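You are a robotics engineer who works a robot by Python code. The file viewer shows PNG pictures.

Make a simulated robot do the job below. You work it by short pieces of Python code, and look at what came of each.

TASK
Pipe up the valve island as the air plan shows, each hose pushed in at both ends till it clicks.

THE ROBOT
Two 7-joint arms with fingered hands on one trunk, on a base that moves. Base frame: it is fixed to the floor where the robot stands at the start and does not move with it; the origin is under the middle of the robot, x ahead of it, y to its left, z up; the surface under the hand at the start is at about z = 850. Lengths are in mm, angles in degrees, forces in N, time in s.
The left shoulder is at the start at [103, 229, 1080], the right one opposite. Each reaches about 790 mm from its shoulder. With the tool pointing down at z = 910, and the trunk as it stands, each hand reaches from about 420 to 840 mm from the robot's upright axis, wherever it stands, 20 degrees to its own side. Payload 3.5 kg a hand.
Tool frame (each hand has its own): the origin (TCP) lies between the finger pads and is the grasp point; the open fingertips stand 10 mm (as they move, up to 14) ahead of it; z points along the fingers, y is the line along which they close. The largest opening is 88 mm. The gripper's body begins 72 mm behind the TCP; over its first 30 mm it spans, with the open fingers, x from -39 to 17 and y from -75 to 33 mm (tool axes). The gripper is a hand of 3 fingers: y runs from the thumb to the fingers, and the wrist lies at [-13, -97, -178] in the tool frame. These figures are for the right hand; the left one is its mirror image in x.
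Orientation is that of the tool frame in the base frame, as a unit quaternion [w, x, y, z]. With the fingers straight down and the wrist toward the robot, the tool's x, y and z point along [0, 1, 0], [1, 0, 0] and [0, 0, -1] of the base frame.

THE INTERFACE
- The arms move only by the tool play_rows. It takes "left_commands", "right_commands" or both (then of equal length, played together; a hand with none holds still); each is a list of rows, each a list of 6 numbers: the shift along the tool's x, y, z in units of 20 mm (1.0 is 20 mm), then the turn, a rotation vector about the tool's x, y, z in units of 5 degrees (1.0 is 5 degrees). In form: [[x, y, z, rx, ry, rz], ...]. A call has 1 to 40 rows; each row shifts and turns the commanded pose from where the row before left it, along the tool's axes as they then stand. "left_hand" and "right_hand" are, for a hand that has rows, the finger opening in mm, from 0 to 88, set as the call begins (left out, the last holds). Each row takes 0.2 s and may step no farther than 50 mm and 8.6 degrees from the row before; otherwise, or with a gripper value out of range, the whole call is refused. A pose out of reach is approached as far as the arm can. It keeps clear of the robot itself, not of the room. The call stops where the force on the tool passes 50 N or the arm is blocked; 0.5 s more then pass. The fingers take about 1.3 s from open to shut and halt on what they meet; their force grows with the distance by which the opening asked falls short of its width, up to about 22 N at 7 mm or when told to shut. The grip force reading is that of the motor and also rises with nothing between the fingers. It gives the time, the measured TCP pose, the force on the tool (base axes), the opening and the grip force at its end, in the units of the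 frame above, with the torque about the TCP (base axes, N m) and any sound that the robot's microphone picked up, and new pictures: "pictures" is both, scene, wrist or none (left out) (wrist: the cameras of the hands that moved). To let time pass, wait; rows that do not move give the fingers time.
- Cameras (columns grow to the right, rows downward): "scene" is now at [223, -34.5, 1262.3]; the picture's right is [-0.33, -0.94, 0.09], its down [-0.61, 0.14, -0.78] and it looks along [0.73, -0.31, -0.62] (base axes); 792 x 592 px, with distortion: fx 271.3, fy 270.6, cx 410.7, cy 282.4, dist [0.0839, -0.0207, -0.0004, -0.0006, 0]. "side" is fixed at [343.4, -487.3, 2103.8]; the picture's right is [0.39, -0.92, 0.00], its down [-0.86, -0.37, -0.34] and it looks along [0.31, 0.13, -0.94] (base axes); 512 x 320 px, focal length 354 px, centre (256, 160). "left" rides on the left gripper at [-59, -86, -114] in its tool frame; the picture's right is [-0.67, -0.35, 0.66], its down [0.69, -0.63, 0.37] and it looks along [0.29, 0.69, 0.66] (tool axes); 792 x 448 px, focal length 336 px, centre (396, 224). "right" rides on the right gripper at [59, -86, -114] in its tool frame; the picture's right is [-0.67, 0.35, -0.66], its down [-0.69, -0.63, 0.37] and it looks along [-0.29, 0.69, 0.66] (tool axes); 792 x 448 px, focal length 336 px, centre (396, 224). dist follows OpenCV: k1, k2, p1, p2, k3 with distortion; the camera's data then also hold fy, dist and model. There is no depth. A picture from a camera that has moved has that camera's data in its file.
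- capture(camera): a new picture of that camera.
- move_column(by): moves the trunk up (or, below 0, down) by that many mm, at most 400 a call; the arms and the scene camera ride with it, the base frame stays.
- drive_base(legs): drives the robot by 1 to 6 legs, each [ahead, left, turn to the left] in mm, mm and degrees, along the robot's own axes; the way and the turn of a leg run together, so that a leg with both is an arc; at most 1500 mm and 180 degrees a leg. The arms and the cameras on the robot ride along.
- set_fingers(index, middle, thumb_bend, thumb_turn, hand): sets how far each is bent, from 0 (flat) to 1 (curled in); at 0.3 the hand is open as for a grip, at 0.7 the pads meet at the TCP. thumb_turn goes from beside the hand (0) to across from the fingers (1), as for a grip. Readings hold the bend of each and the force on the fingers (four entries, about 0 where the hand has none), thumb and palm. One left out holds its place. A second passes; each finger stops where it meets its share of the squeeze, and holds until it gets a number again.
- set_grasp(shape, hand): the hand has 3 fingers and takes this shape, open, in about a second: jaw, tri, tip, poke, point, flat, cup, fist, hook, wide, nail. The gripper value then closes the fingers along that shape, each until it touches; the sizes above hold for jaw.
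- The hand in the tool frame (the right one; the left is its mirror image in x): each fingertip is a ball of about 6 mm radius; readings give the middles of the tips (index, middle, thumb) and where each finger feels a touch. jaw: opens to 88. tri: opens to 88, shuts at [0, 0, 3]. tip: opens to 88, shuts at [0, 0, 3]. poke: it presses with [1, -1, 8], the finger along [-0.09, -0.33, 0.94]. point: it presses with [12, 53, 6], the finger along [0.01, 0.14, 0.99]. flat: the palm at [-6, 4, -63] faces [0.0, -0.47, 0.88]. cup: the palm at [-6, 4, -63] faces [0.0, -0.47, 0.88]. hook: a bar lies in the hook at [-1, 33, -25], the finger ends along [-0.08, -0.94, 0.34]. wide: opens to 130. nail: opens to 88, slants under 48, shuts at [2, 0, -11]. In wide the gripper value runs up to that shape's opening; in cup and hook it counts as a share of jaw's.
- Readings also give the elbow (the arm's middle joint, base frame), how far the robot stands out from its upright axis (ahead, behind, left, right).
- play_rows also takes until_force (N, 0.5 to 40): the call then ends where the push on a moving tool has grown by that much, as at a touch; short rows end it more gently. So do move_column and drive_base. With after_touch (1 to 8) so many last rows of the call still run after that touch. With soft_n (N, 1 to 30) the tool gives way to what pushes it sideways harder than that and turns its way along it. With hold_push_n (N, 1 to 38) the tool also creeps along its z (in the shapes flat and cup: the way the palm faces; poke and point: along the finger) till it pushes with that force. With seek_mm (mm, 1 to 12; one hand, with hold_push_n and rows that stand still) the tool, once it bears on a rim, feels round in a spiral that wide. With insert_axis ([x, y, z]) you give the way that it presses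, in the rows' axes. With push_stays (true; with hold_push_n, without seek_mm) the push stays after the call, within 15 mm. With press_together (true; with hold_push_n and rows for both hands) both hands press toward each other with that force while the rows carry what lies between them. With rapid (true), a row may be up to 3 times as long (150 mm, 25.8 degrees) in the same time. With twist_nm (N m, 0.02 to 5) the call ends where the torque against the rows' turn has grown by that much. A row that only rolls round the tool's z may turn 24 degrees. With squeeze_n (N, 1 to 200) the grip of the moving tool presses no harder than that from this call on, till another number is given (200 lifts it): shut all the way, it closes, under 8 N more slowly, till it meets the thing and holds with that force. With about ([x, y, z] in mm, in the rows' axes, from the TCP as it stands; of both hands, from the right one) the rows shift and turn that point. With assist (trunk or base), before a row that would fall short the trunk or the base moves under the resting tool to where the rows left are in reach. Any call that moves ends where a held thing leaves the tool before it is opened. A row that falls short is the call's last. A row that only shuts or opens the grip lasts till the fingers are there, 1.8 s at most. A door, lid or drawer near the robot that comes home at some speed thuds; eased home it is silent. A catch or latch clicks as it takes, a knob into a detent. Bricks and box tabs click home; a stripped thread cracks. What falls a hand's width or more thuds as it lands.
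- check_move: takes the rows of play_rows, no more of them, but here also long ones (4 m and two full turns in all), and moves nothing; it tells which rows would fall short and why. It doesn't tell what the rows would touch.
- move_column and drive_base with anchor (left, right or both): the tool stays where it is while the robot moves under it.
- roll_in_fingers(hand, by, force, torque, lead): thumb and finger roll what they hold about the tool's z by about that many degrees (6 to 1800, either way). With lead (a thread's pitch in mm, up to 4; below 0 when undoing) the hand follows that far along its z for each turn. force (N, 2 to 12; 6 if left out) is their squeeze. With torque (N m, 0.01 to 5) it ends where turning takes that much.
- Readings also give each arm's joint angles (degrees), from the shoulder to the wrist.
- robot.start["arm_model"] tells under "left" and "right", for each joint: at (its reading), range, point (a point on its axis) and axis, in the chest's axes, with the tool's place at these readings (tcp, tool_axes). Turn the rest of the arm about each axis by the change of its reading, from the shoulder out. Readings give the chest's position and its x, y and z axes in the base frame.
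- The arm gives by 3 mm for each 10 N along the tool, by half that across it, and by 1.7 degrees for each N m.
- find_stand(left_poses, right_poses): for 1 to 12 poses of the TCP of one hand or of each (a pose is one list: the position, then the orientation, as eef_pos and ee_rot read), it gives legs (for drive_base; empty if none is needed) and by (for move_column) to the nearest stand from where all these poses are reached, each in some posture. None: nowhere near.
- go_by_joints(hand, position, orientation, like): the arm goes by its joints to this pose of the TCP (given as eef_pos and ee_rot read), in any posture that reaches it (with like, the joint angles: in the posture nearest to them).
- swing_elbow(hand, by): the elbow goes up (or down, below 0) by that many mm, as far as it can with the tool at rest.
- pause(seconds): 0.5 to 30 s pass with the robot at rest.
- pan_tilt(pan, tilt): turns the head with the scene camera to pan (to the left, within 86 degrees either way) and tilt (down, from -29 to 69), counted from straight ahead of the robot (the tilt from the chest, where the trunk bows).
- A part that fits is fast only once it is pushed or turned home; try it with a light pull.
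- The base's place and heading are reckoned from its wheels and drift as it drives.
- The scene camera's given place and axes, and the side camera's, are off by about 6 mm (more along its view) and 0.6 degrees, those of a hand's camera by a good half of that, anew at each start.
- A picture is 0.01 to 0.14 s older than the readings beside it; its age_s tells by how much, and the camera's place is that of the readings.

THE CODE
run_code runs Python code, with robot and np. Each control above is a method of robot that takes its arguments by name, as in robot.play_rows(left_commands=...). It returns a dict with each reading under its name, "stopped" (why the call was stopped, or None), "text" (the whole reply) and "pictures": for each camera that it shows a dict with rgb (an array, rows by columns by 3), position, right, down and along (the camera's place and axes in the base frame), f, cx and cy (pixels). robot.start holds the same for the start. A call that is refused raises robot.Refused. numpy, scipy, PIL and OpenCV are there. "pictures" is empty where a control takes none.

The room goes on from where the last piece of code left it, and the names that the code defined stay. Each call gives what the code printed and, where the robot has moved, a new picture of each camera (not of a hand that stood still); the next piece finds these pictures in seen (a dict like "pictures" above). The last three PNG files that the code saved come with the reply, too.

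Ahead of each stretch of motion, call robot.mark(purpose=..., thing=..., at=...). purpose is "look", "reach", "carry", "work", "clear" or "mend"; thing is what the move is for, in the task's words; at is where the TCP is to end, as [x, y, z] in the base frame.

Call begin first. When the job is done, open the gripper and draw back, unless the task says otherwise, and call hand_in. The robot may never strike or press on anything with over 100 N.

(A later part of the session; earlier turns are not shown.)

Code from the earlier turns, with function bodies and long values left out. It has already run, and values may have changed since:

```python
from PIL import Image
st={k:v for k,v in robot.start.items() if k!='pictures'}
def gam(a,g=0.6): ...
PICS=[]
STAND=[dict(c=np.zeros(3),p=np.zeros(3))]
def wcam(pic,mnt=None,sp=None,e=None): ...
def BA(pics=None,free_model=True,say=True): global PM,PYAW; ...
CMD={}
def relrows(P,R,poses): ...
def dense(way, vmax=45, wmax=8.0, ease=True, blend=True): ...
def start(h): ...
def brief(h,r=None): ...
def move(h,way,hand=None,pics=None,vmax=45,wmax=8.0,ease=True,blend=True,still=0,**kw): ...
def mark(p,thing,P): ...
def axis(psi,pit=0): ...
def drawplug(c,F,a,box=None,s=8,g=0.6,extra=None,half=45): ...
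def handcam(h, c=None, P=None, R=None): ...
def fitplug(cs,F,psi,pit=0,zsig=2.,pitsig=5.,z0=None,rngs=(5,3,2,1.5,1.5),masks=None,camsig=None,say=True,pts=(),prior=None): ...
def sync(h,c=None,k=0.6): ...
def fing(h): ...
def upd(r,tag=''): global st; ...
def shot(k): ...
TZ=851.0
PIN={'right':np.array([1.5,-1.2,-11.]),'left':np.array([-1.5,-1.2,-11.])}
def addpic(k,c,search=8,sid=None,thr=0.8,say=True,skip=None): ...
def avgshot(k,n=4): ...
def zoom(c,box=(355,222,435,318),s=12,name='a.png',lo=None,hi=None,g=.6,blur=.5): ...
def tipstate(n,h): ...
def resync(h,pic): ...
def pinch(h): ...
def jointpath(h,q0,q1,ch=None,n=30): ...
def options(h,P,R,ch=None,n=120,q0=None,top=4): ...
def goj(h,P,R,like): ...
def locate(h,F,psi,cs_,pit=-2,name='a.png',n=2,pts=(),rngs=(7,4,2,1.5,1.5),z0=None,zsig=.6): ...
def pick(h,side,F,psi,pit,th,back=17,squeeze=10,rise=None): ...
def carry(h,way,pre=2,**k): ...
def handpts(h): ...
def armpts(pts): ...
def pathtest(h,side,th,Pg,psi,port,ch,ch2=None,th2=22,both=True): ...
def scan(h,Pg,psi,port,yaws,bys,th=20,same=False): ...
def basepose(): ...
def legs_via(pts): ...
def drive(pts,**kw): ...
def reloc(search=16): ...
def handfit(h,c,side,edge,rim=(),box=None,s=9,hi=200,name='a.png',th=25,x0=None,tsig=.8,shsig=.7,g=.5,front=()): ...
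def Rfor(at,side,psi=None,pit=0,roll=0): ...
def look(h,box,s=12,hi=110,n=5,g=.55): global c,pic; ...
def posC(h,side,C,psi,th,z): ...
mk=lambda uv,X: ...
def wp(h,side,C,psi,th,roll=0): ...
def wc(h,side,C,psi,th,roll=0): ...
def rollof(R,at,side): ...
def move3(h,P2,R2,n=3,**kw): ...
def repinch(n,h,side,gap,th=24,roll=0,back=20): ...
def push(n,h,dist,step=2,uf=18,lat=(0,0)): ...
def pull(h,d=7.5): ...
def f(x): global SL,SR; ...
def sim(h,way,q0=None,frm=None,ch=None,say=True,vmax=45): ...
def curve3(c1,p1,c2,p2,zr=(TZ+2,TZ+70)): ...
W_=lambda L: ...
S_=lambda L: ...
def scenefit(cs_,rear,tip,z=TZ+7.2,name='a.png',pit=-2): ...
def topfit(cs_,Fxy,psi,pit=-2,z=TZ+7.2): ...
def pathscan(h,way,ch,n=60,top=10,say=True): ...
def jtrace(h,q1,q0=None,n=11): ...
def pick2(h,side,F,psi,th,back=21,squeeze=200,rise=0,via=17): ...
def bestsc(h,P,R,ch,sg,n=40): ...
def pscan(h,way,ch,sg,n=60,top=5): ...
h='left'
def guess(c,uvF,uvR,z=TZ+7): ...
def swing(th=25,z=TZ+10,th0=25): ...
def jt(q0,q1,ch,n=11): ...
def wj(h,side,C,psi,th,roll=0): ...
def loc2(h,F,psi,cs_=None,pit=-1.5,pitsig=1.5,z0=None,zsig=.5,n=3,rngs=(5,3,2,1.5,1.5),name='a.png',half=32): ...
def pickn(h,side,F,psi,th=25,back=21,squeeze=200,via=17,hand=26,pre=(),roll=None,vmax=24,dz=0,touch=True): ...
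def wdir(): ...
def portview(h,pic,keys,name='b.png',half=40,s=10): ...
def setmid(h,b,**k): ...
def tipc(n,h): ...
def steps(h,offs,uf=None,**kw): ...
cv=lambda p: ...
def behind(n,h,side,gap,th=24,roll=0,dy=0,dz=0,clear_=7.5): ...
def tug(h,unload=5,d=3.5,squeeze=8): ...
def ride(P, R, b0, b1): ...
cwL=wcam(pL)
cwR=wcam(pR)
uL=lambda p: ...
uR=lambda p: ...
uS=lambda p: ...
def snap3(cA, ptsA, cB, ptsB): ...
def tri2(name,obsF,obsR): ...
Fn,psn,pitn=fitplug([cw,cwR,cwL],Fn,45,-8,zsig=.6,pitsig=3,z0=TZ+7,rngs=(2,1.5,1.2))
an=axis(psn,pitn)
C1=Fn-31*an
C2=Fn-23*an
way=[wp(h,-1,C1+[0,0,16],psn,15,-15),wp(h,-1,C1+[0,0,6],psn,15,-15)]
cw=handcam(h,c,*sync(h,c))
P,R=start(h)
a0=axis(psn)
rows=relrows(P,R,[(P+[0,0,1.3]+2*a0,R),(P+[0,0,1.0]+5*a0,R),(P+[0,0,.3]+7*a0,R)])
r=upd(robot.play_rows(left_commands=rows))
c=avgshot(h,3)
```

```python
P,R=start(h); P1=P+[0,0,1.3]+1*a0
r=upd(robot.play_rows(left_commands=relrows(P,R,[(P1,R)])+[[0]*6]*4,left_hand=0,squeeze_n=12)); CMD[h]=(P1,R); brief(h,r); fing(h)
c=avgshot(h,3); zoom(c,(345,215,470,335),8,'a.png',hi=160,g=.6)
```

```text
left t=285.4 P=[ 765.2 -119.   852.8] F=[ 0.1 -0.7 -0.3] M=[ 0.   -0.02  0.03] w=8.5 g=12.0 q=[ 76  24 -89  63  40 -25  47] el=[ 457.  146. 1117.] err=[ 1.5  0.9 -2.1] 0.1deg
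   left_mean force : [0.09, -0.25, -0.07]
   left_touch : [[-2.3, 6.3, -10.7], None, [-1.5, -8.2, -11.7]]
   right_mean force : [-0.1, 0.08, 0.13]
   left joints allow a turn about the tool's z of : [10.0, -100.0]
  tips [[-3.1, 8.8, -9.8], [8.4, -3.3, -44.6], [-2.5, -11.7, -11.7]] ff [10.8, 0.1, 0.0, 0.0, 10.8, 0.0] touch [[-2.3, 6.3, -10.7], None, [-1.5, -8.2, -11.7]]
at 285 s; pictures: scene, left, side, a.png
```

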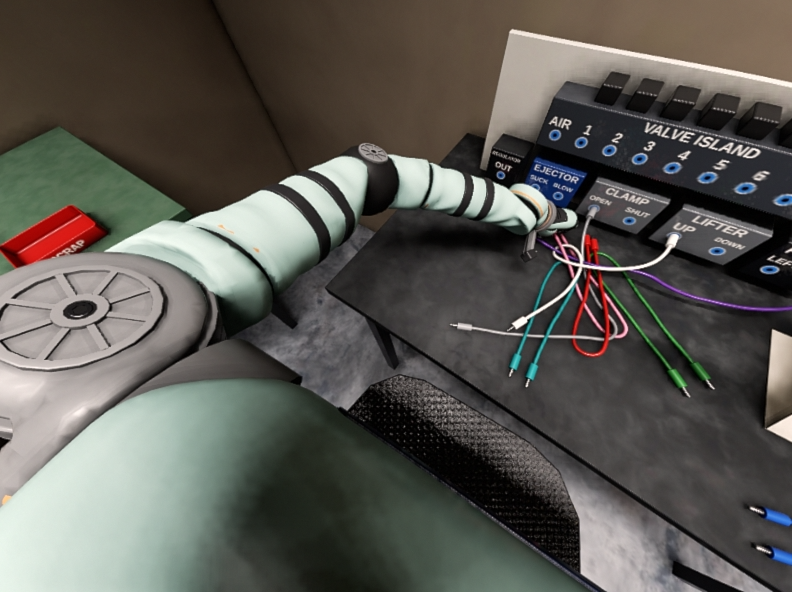

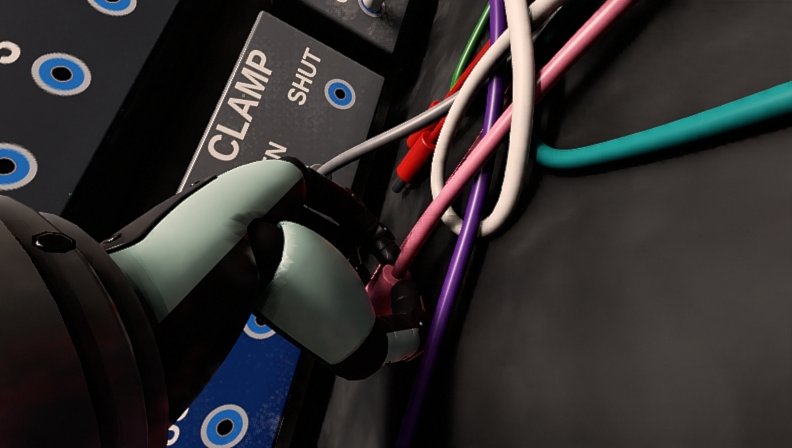

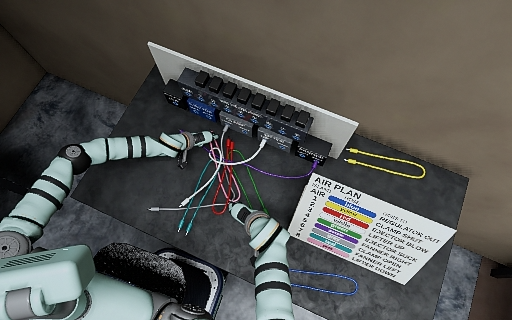

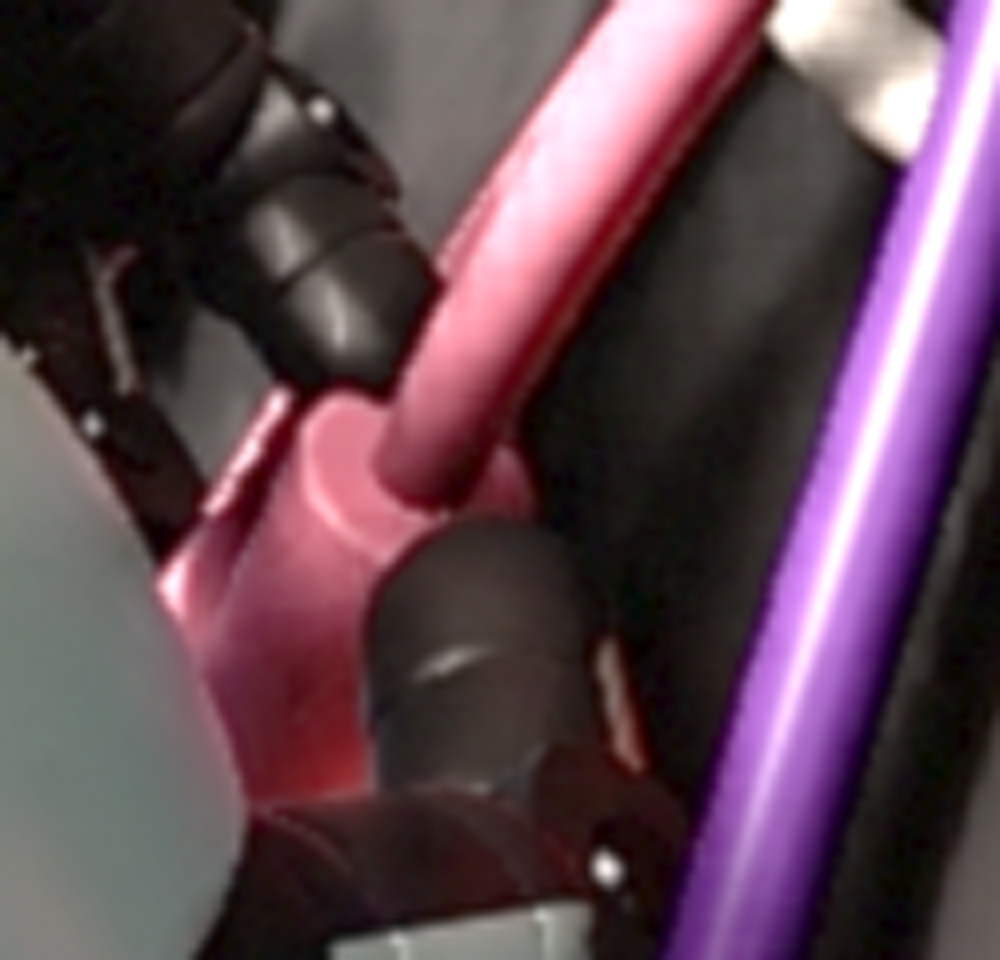

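```python
P,R=start(h); C0=P+R@PIN[h]; print(C0)
way=[wp(h,-1,C0+[-3,-2,15],44,15,-12),wp(h,-1,(735,-141,880),47,12,-8),wp(h,-1,(712,-162,879),50,10,-6)]
mark('work','pink hose',way[-1][0])
r=carry(h,way,pre=2,vmax=12)
c=avgshot(h,3); Image.fromarray(gam(c['rgb'],.6)).resize((1584,896),Image.BICUBIC).save('a.png')
cR=avgshot('right',3); zoom(cR,(255,170,405,310),8,'b.png',hi=255,g=.65)
```

```text
[ 758.04 -120.21  864.55]
rows 10
left t=287.9 P=[ 716.2 -161.6  866. ] F=[1.5 0.3 0.3] M=[0.   0.01 0.  ] w=8.0 g=12.2 q=[ 81  22 -90  71  54 -43  58] el=[ 467.  126. 1140.] err=[ 0.3 -0.7 -2.6] 0.5deg
   left_touch : [[-2.4, 5.7, -10.8], None, [-1.3, -8.2, -11.4]]
   left joints allow a turn about the tool's z of : [10.0, -90.0]
  tips [[-3.1, 8.8, -9.8], [7.7, -2.0, -49.3], [-2.5, -11.7, -11.7]] ff [10.7, 0.0, 0.0, 0.0, 10.7, 0.0] touch [[-2.4, 5.7, -10.8], None, [-1.3, -8.2, -11.4]]
at 289 s; pictures: scene, left, side, a.png, b.png
```

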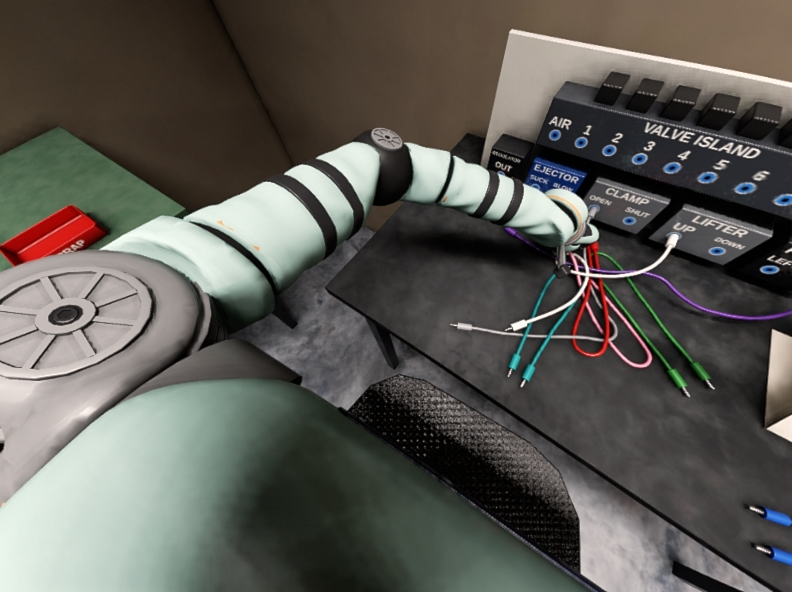

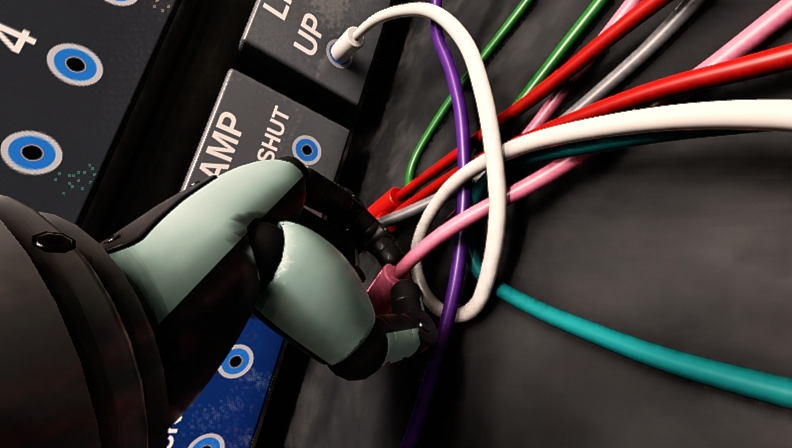

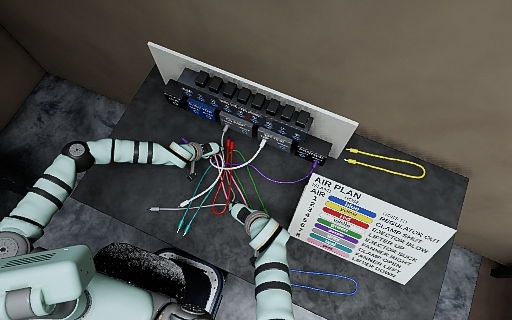

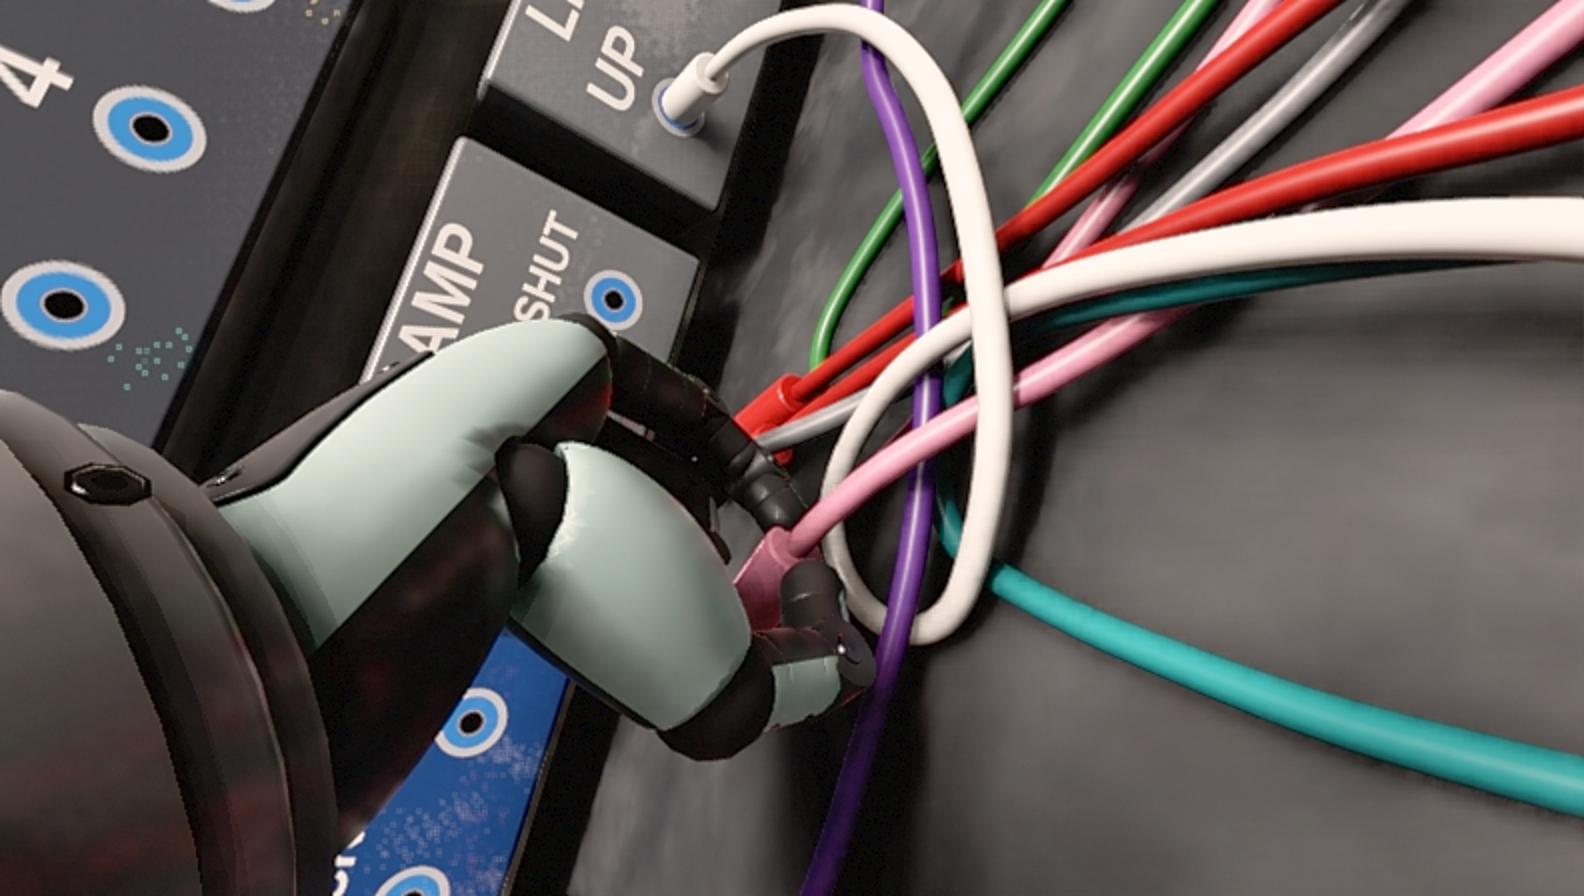

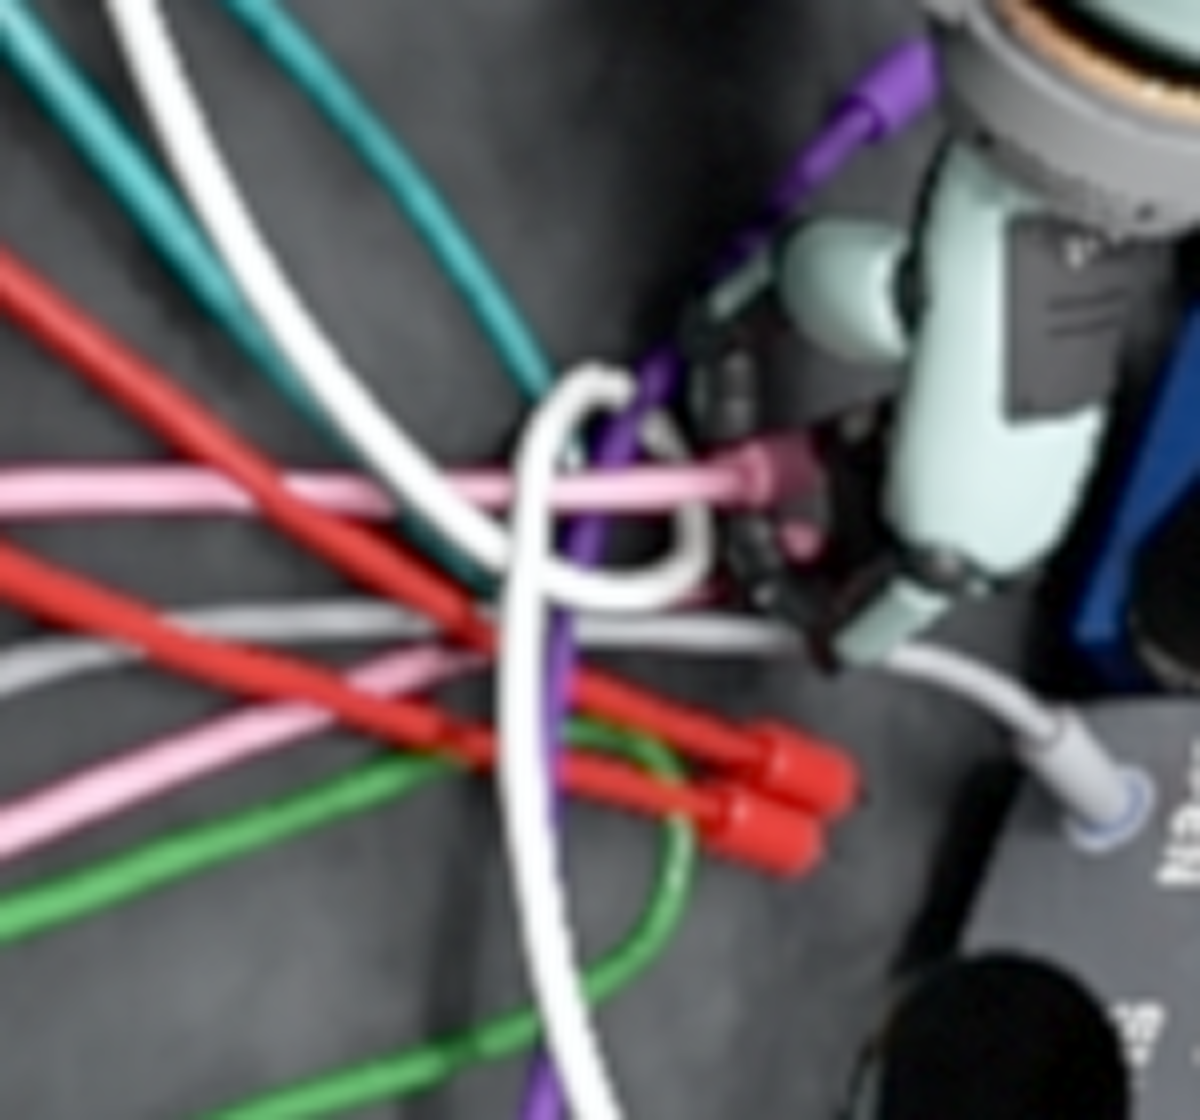

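```python
pic=addpic(h,c); BA([p for p in PICS if p['s']==len(STAND)-1],free_model=False); resync(h,pic); cw=wcam(pic); cwR=dict(cwR,rgb=cR['rgb'])
u2=lambda p:(p[0]/2-.25,p[1]/2-.25)
wL=[u2(p) for p in [(975,190),(990,310),(995,410),(988,520),(965,600),(928,630),(875,610),(838,555),(835,490),(870,405),(925,348),(990,305),(1150,250)]]
wR=[uR(p) for p in [(520,720),(522,570),(535,470),(555,410),(595,378),(640,405),(680,460),(698,520),(680,575),(620,595),(560,585),(500,545),(330,380)]]
W3=snap3(cw,wL,cwR,wR)
P,R=start(h); print('PIN',(P+R@PIN[h]).round(1))
print('pink'); snap3(cw,[u2(p) for p in [(800,540),(880,475),(950,425),(1050,372),(1150,320)]],cwR,[uR(p) for p in [(745,475),(650,485),(560,488),(470,490),(300,485)]]);
print('purple'); snap3(cw,[u2(p) for p in [(870,730),(900,620),(918,520),(928,400),(925,280)]],cwR,[uR(p) for p in [(760,220),(655,370),(605,470),(580,560),(555,700)]]);
```

```text
left 4 ports; offset [-0.  -0.1 -0.8] spread [0.  0.3 0.1] ncc 0.89 {'3': ([-0.1, -0.7], 0.9, 0.96), '4': ([-0.1, -0.7], 0.91, 1.0), 'BLOW': ([0.1, -0.8], 0.89, 0.85), 'SHUT': ([-0.3, -0.8], 0.93, 0.65)}
rms 0.27 panel [ 827.05   -1.04 1027.82  902.8 ] +- [0. 0. 0. 0.] pitch -49.97 stand [ 1.44  2.1  -0.57] +- [0.47 0.8  0.07]
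[ 672. -229.   37.] 0.3
[ 672. -210.   27.] 0.1
[ 673. -194.   19.] 0.1
[ 672. -175.   17.] 0.1
[ 681. -161.    9.] 0.1
[ 690. -154.    6.] 0.2
[ 704. -155.    9.] 0.2
[ 722. -165.    8.] 0.1
[ 711. -177.   22.] 0.2
[ 702. -196.   25.] 0.3
[ 689. -206.   25.] 0.2
[ 673. -212.   26.] 0.4
[ 644. -214.   27.] 0.3
PIN [ 713.  -161.4  877.5]
pink
[ 707. -164.   30.] 0.1
[ 691. -180.   27.] 0.0
[ 679. -190.   24.] 0.2
[ 665. -201.   17.] 0.2
[ 652. -211.   12.] 0.7
purple
[ 692. -133.   14.] 0.8
[ 688. -154.   16.] 0.1
[ 686. -173.   20.] 0.3
[ 696. -200.   15.] 0.2
[ 695. -223.   24.] 0.1
at 289 s; pictures: none, as the robot has not moved
```

```python
way=[wp(h,-1,(704,-162,882),52,8,-5),wp(h,-1,(686,-181,881),52,6,-4)]
r=move(h,way,vmax=10); fing(h)
c=avgshot(h,3); Image.fromarray(gam(c['rgb'],.6)).resize((1584,896),Image.BICUBIC).save('a.png')
cR=avgshot('right',3); zoom(cR,(255,170,405,310),8,'b.png',hi=255,g=.65)
```

```text
left t=290.4 P=[ 689.7 -181.3  870.7] F=[ 0.6  0.4 -0.6] M=[ 0.06 -0.02  0.  ] w=8.1 g=12.2 q=[ 82  21 -90  75  58 -48  63] el=[ 469.  120. 1147.] err=[ 0.5 -1.2  0.4] 0.1deg
   left_touch : [[-3.0, 5.3, -11.9], None, [-1.7, -8.4, -12.0]]
   left joints allow a turn about the tool's z of : [10.0, -90.0]
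  tips [[-3.1, 8.8, -9.8], [7.7, -2.0, -49.3], [-2.5, -11.7, -11.7]] ff [11.3, 0.0, 0.0, 0.0, 11.1, 0.0] touch [[-3.0, 5.3, -11.9], None, [-1.7, -8.4, -12.0]]
at 291 s; pictures: scene, left, side, a.png, b.png
```

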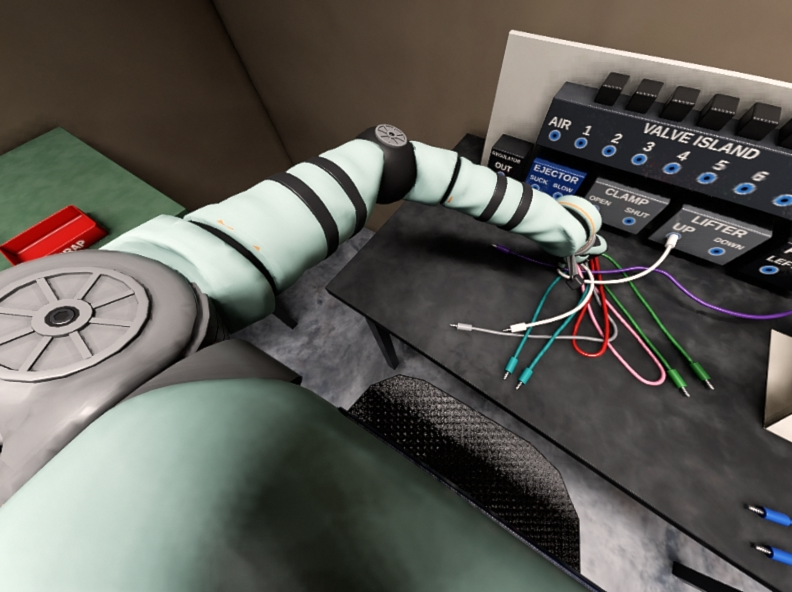

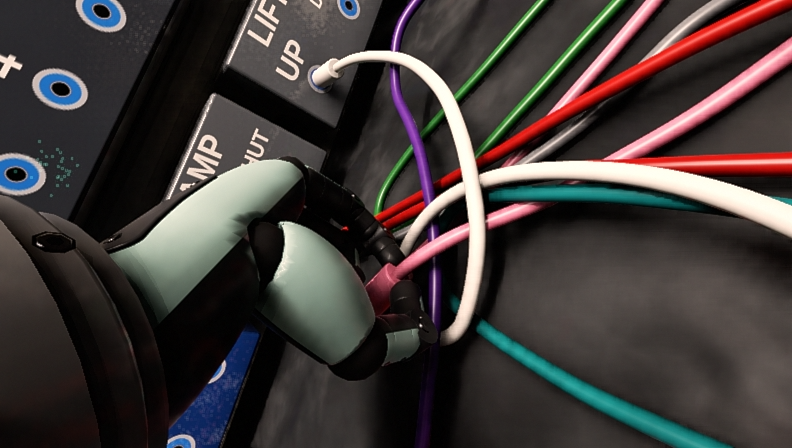

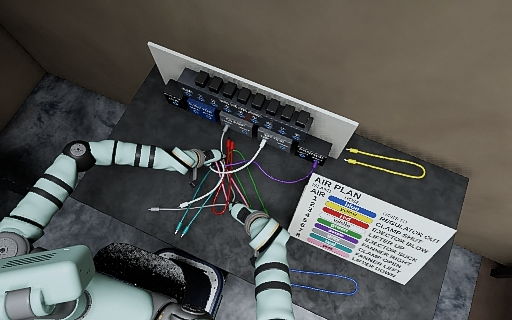

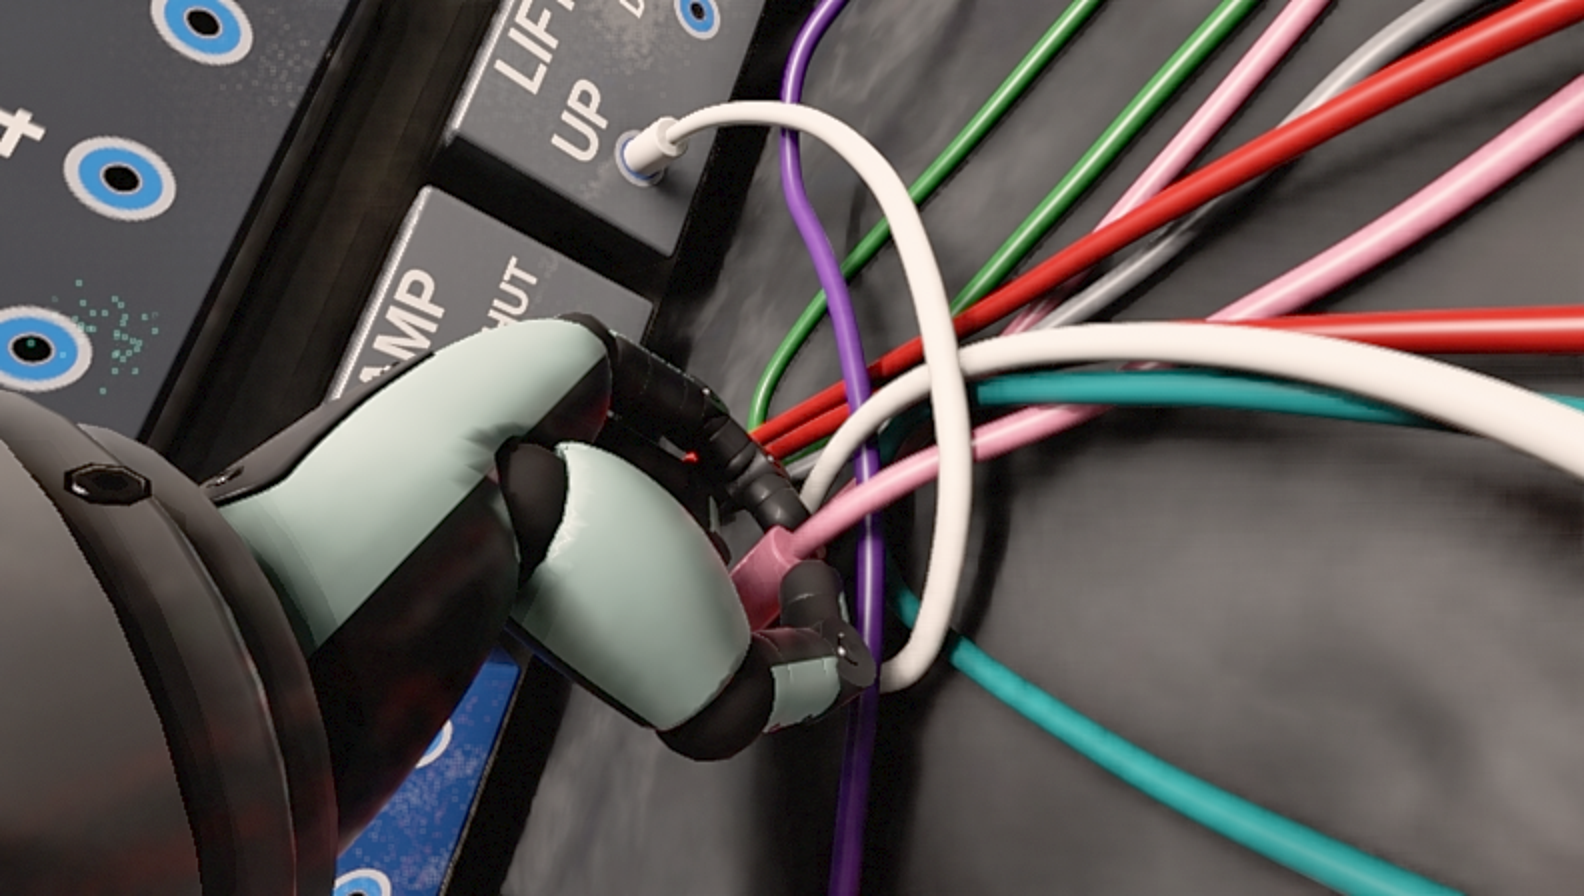

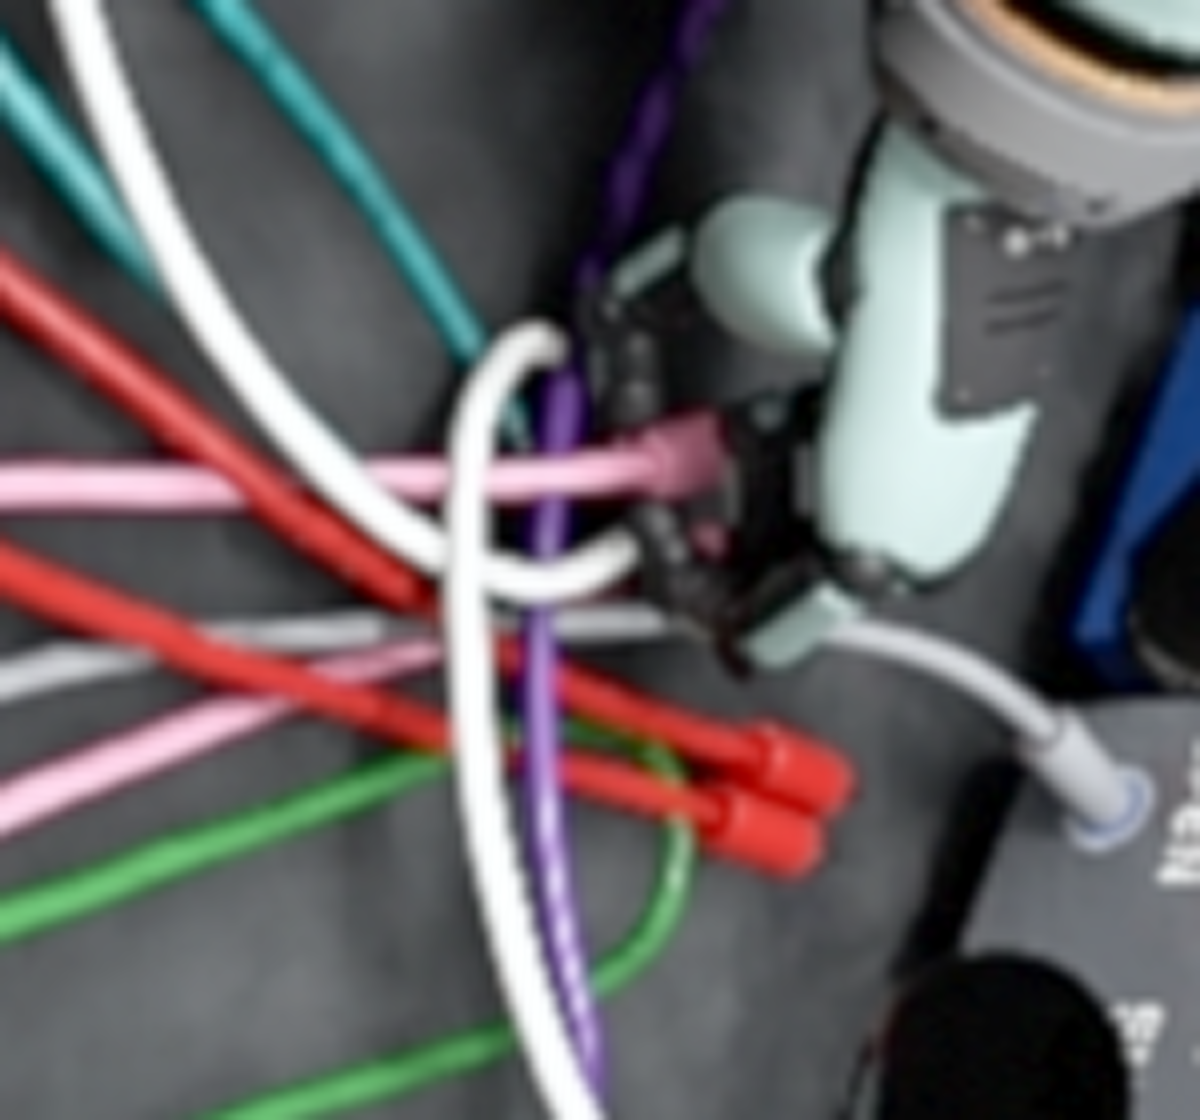

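```python
way=[wp(h,-1,(671,-197,880),52,6,-4),wp(h,-1,(668,-200,875),52,6,-4)]
r=move(h,way,vmax=10); fing(h)
c=avgshot(h,3); Image.fromarray(gam(c['rgb'],.6)).resize((1584,896),Image.BICUBIC).save('a.png')
cR=avgshot('right',3); zoom(cR,(255,170,405,310),8,'b.png',hi=255,g=.55)
```

```text
left t=291.9 P=[ 671.8 -199.7  865.1] F=[ 0.8  0.7 -0.2] M=[ 0.02 -0.02  0.01] w=8.1 g=12.0 q=[ 82  19 -89  76  56 -51  68] el=[ 466.  111. 1137.] err=[ 0.6 -0.6  0.8] 0.1deg
   left_touch : [[-3.5, 6.6, -10.9], None, [-1.1, -8.3, -11.3]]
   left joints allow a turn about the tool's z of : [20.0, -90.0]
  tips [[-3.1, 8.8, -9.8], [7.7, -2.0, -49.3], [-2.5, -11.7, -11.7]] ff [10.7, 0.0, 0.0, 0.1, 10.3, 0.0] touch [[-3.5, 6.6, -10.9], None, [-1.1, -8.3, -11.3]]
at 292 s; pictures: scene, left, side, a.png, b.png
```

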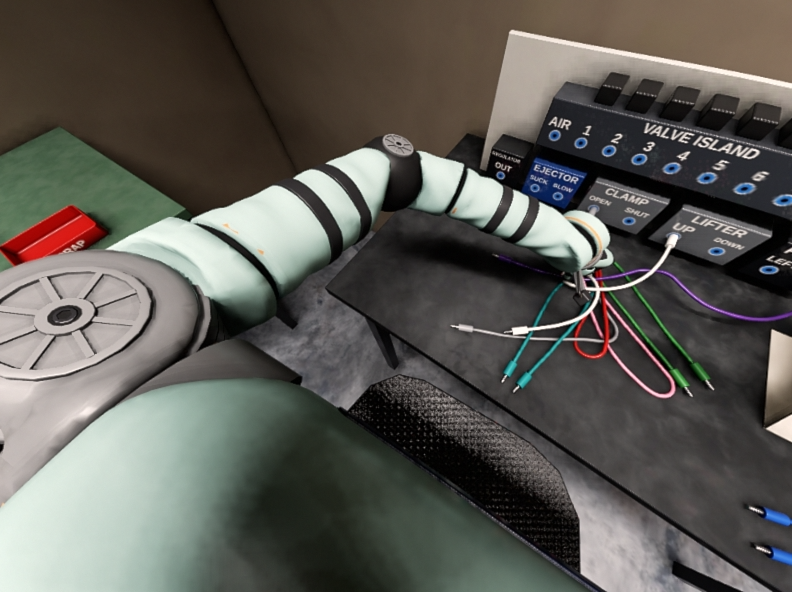

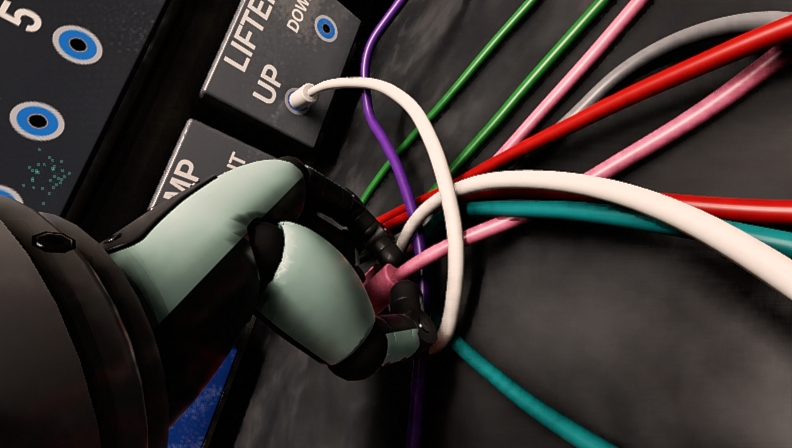

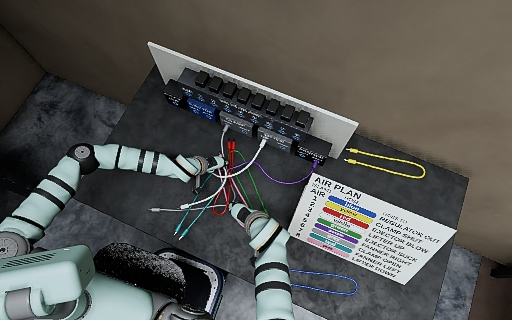

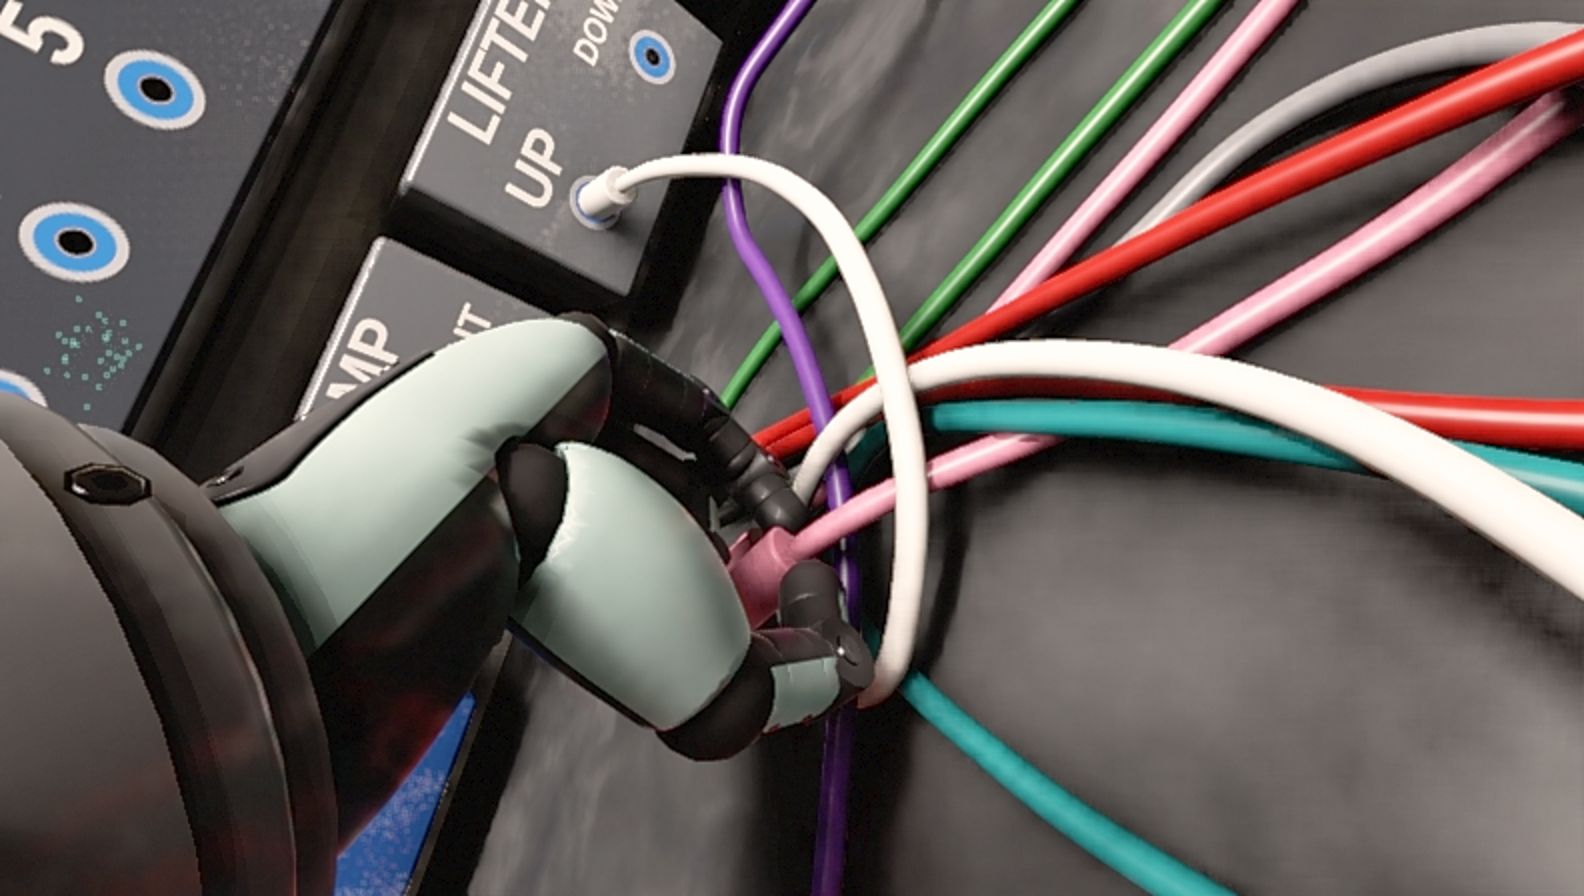

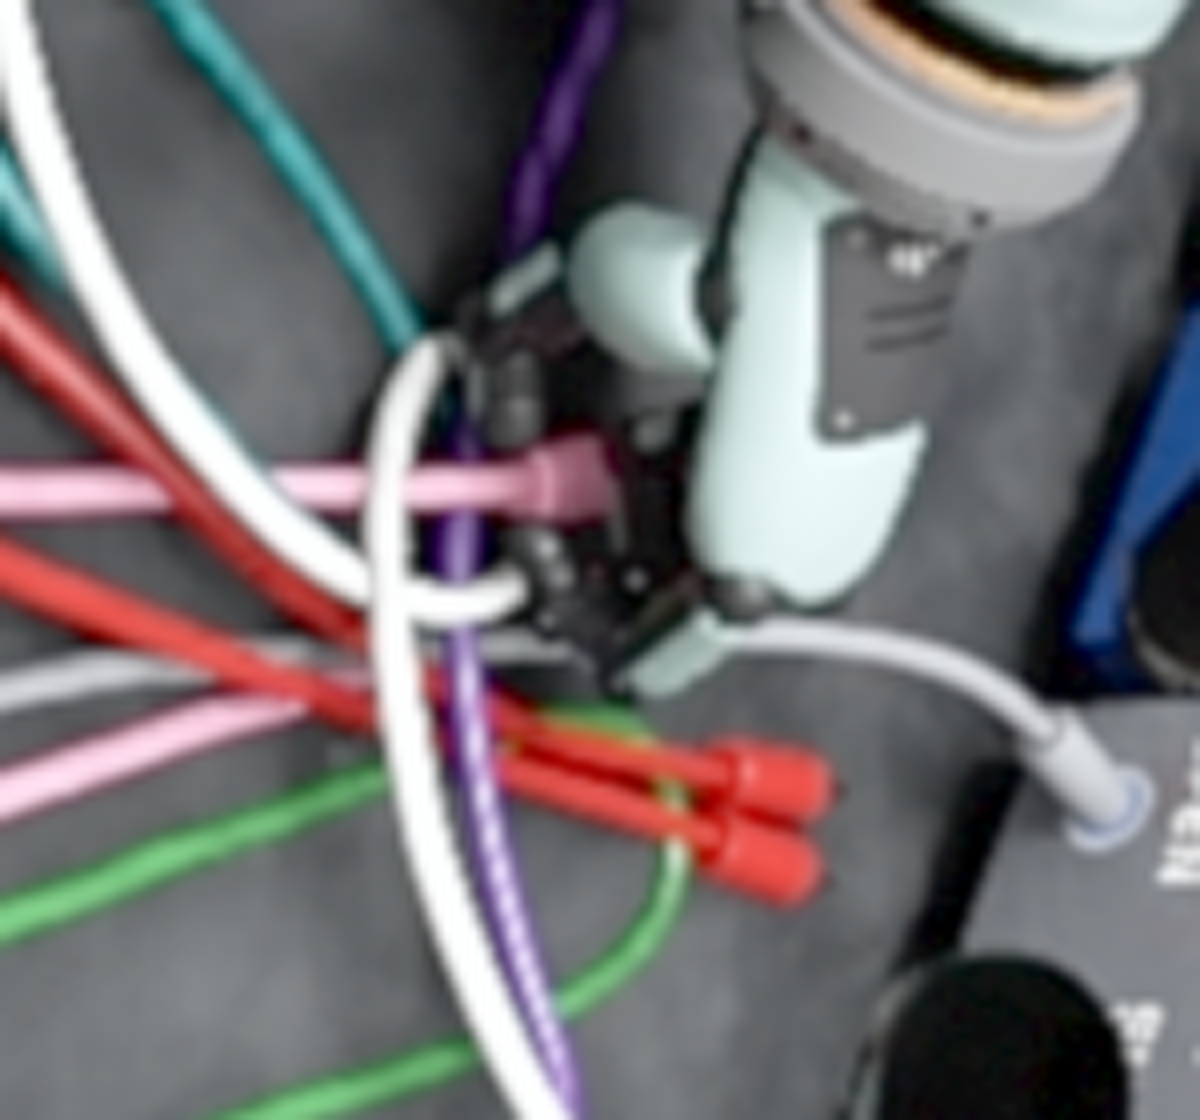

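```python
P,R=start(h)
mark('clear','pink hose',P+[0,20,70])
way=[(P+[0,0,25],R),wp(h,-1,(690,-150,940),62,15,-4)]
rows=[[0]*6]*2+relrows(P,R,[(P+[0,0,4],R)]+dense([(P+[0,0,4],R)]+way,22,8))
r=upd(robot.play_rows(left_commands=rows,left_hand=15,squeeze_n=200)); CMD[h]=way[-1]; brief(h,r)
c=avgshot(h,3); Image.fromarray(gam(c['rgb'],.6)).resize((1584,896),Image.BICUBIC).save('a.png')
cR=avgshot('right',3); zoom(cR,(255,170,405,310),8,'b.png',hi=255,g=.55)
```

```text
left t=294.5 P=[ 693.8 -147.2  929.8] F=[ 0.1 -0.6  0.8] M=[-0.01  0.02 -0.01] w=16.2 g=0.0 q=[ 89  25 -89  85  62 -69  80] el=[ 472.  130. 1182.] err=[ 0.1 -0.1 -0.1] 0.4deg
   left joints allow a turn about the tool's z of : [90.0, -90.0]
at 294 s; pictures: scene, left, side, a.png, b.png
```

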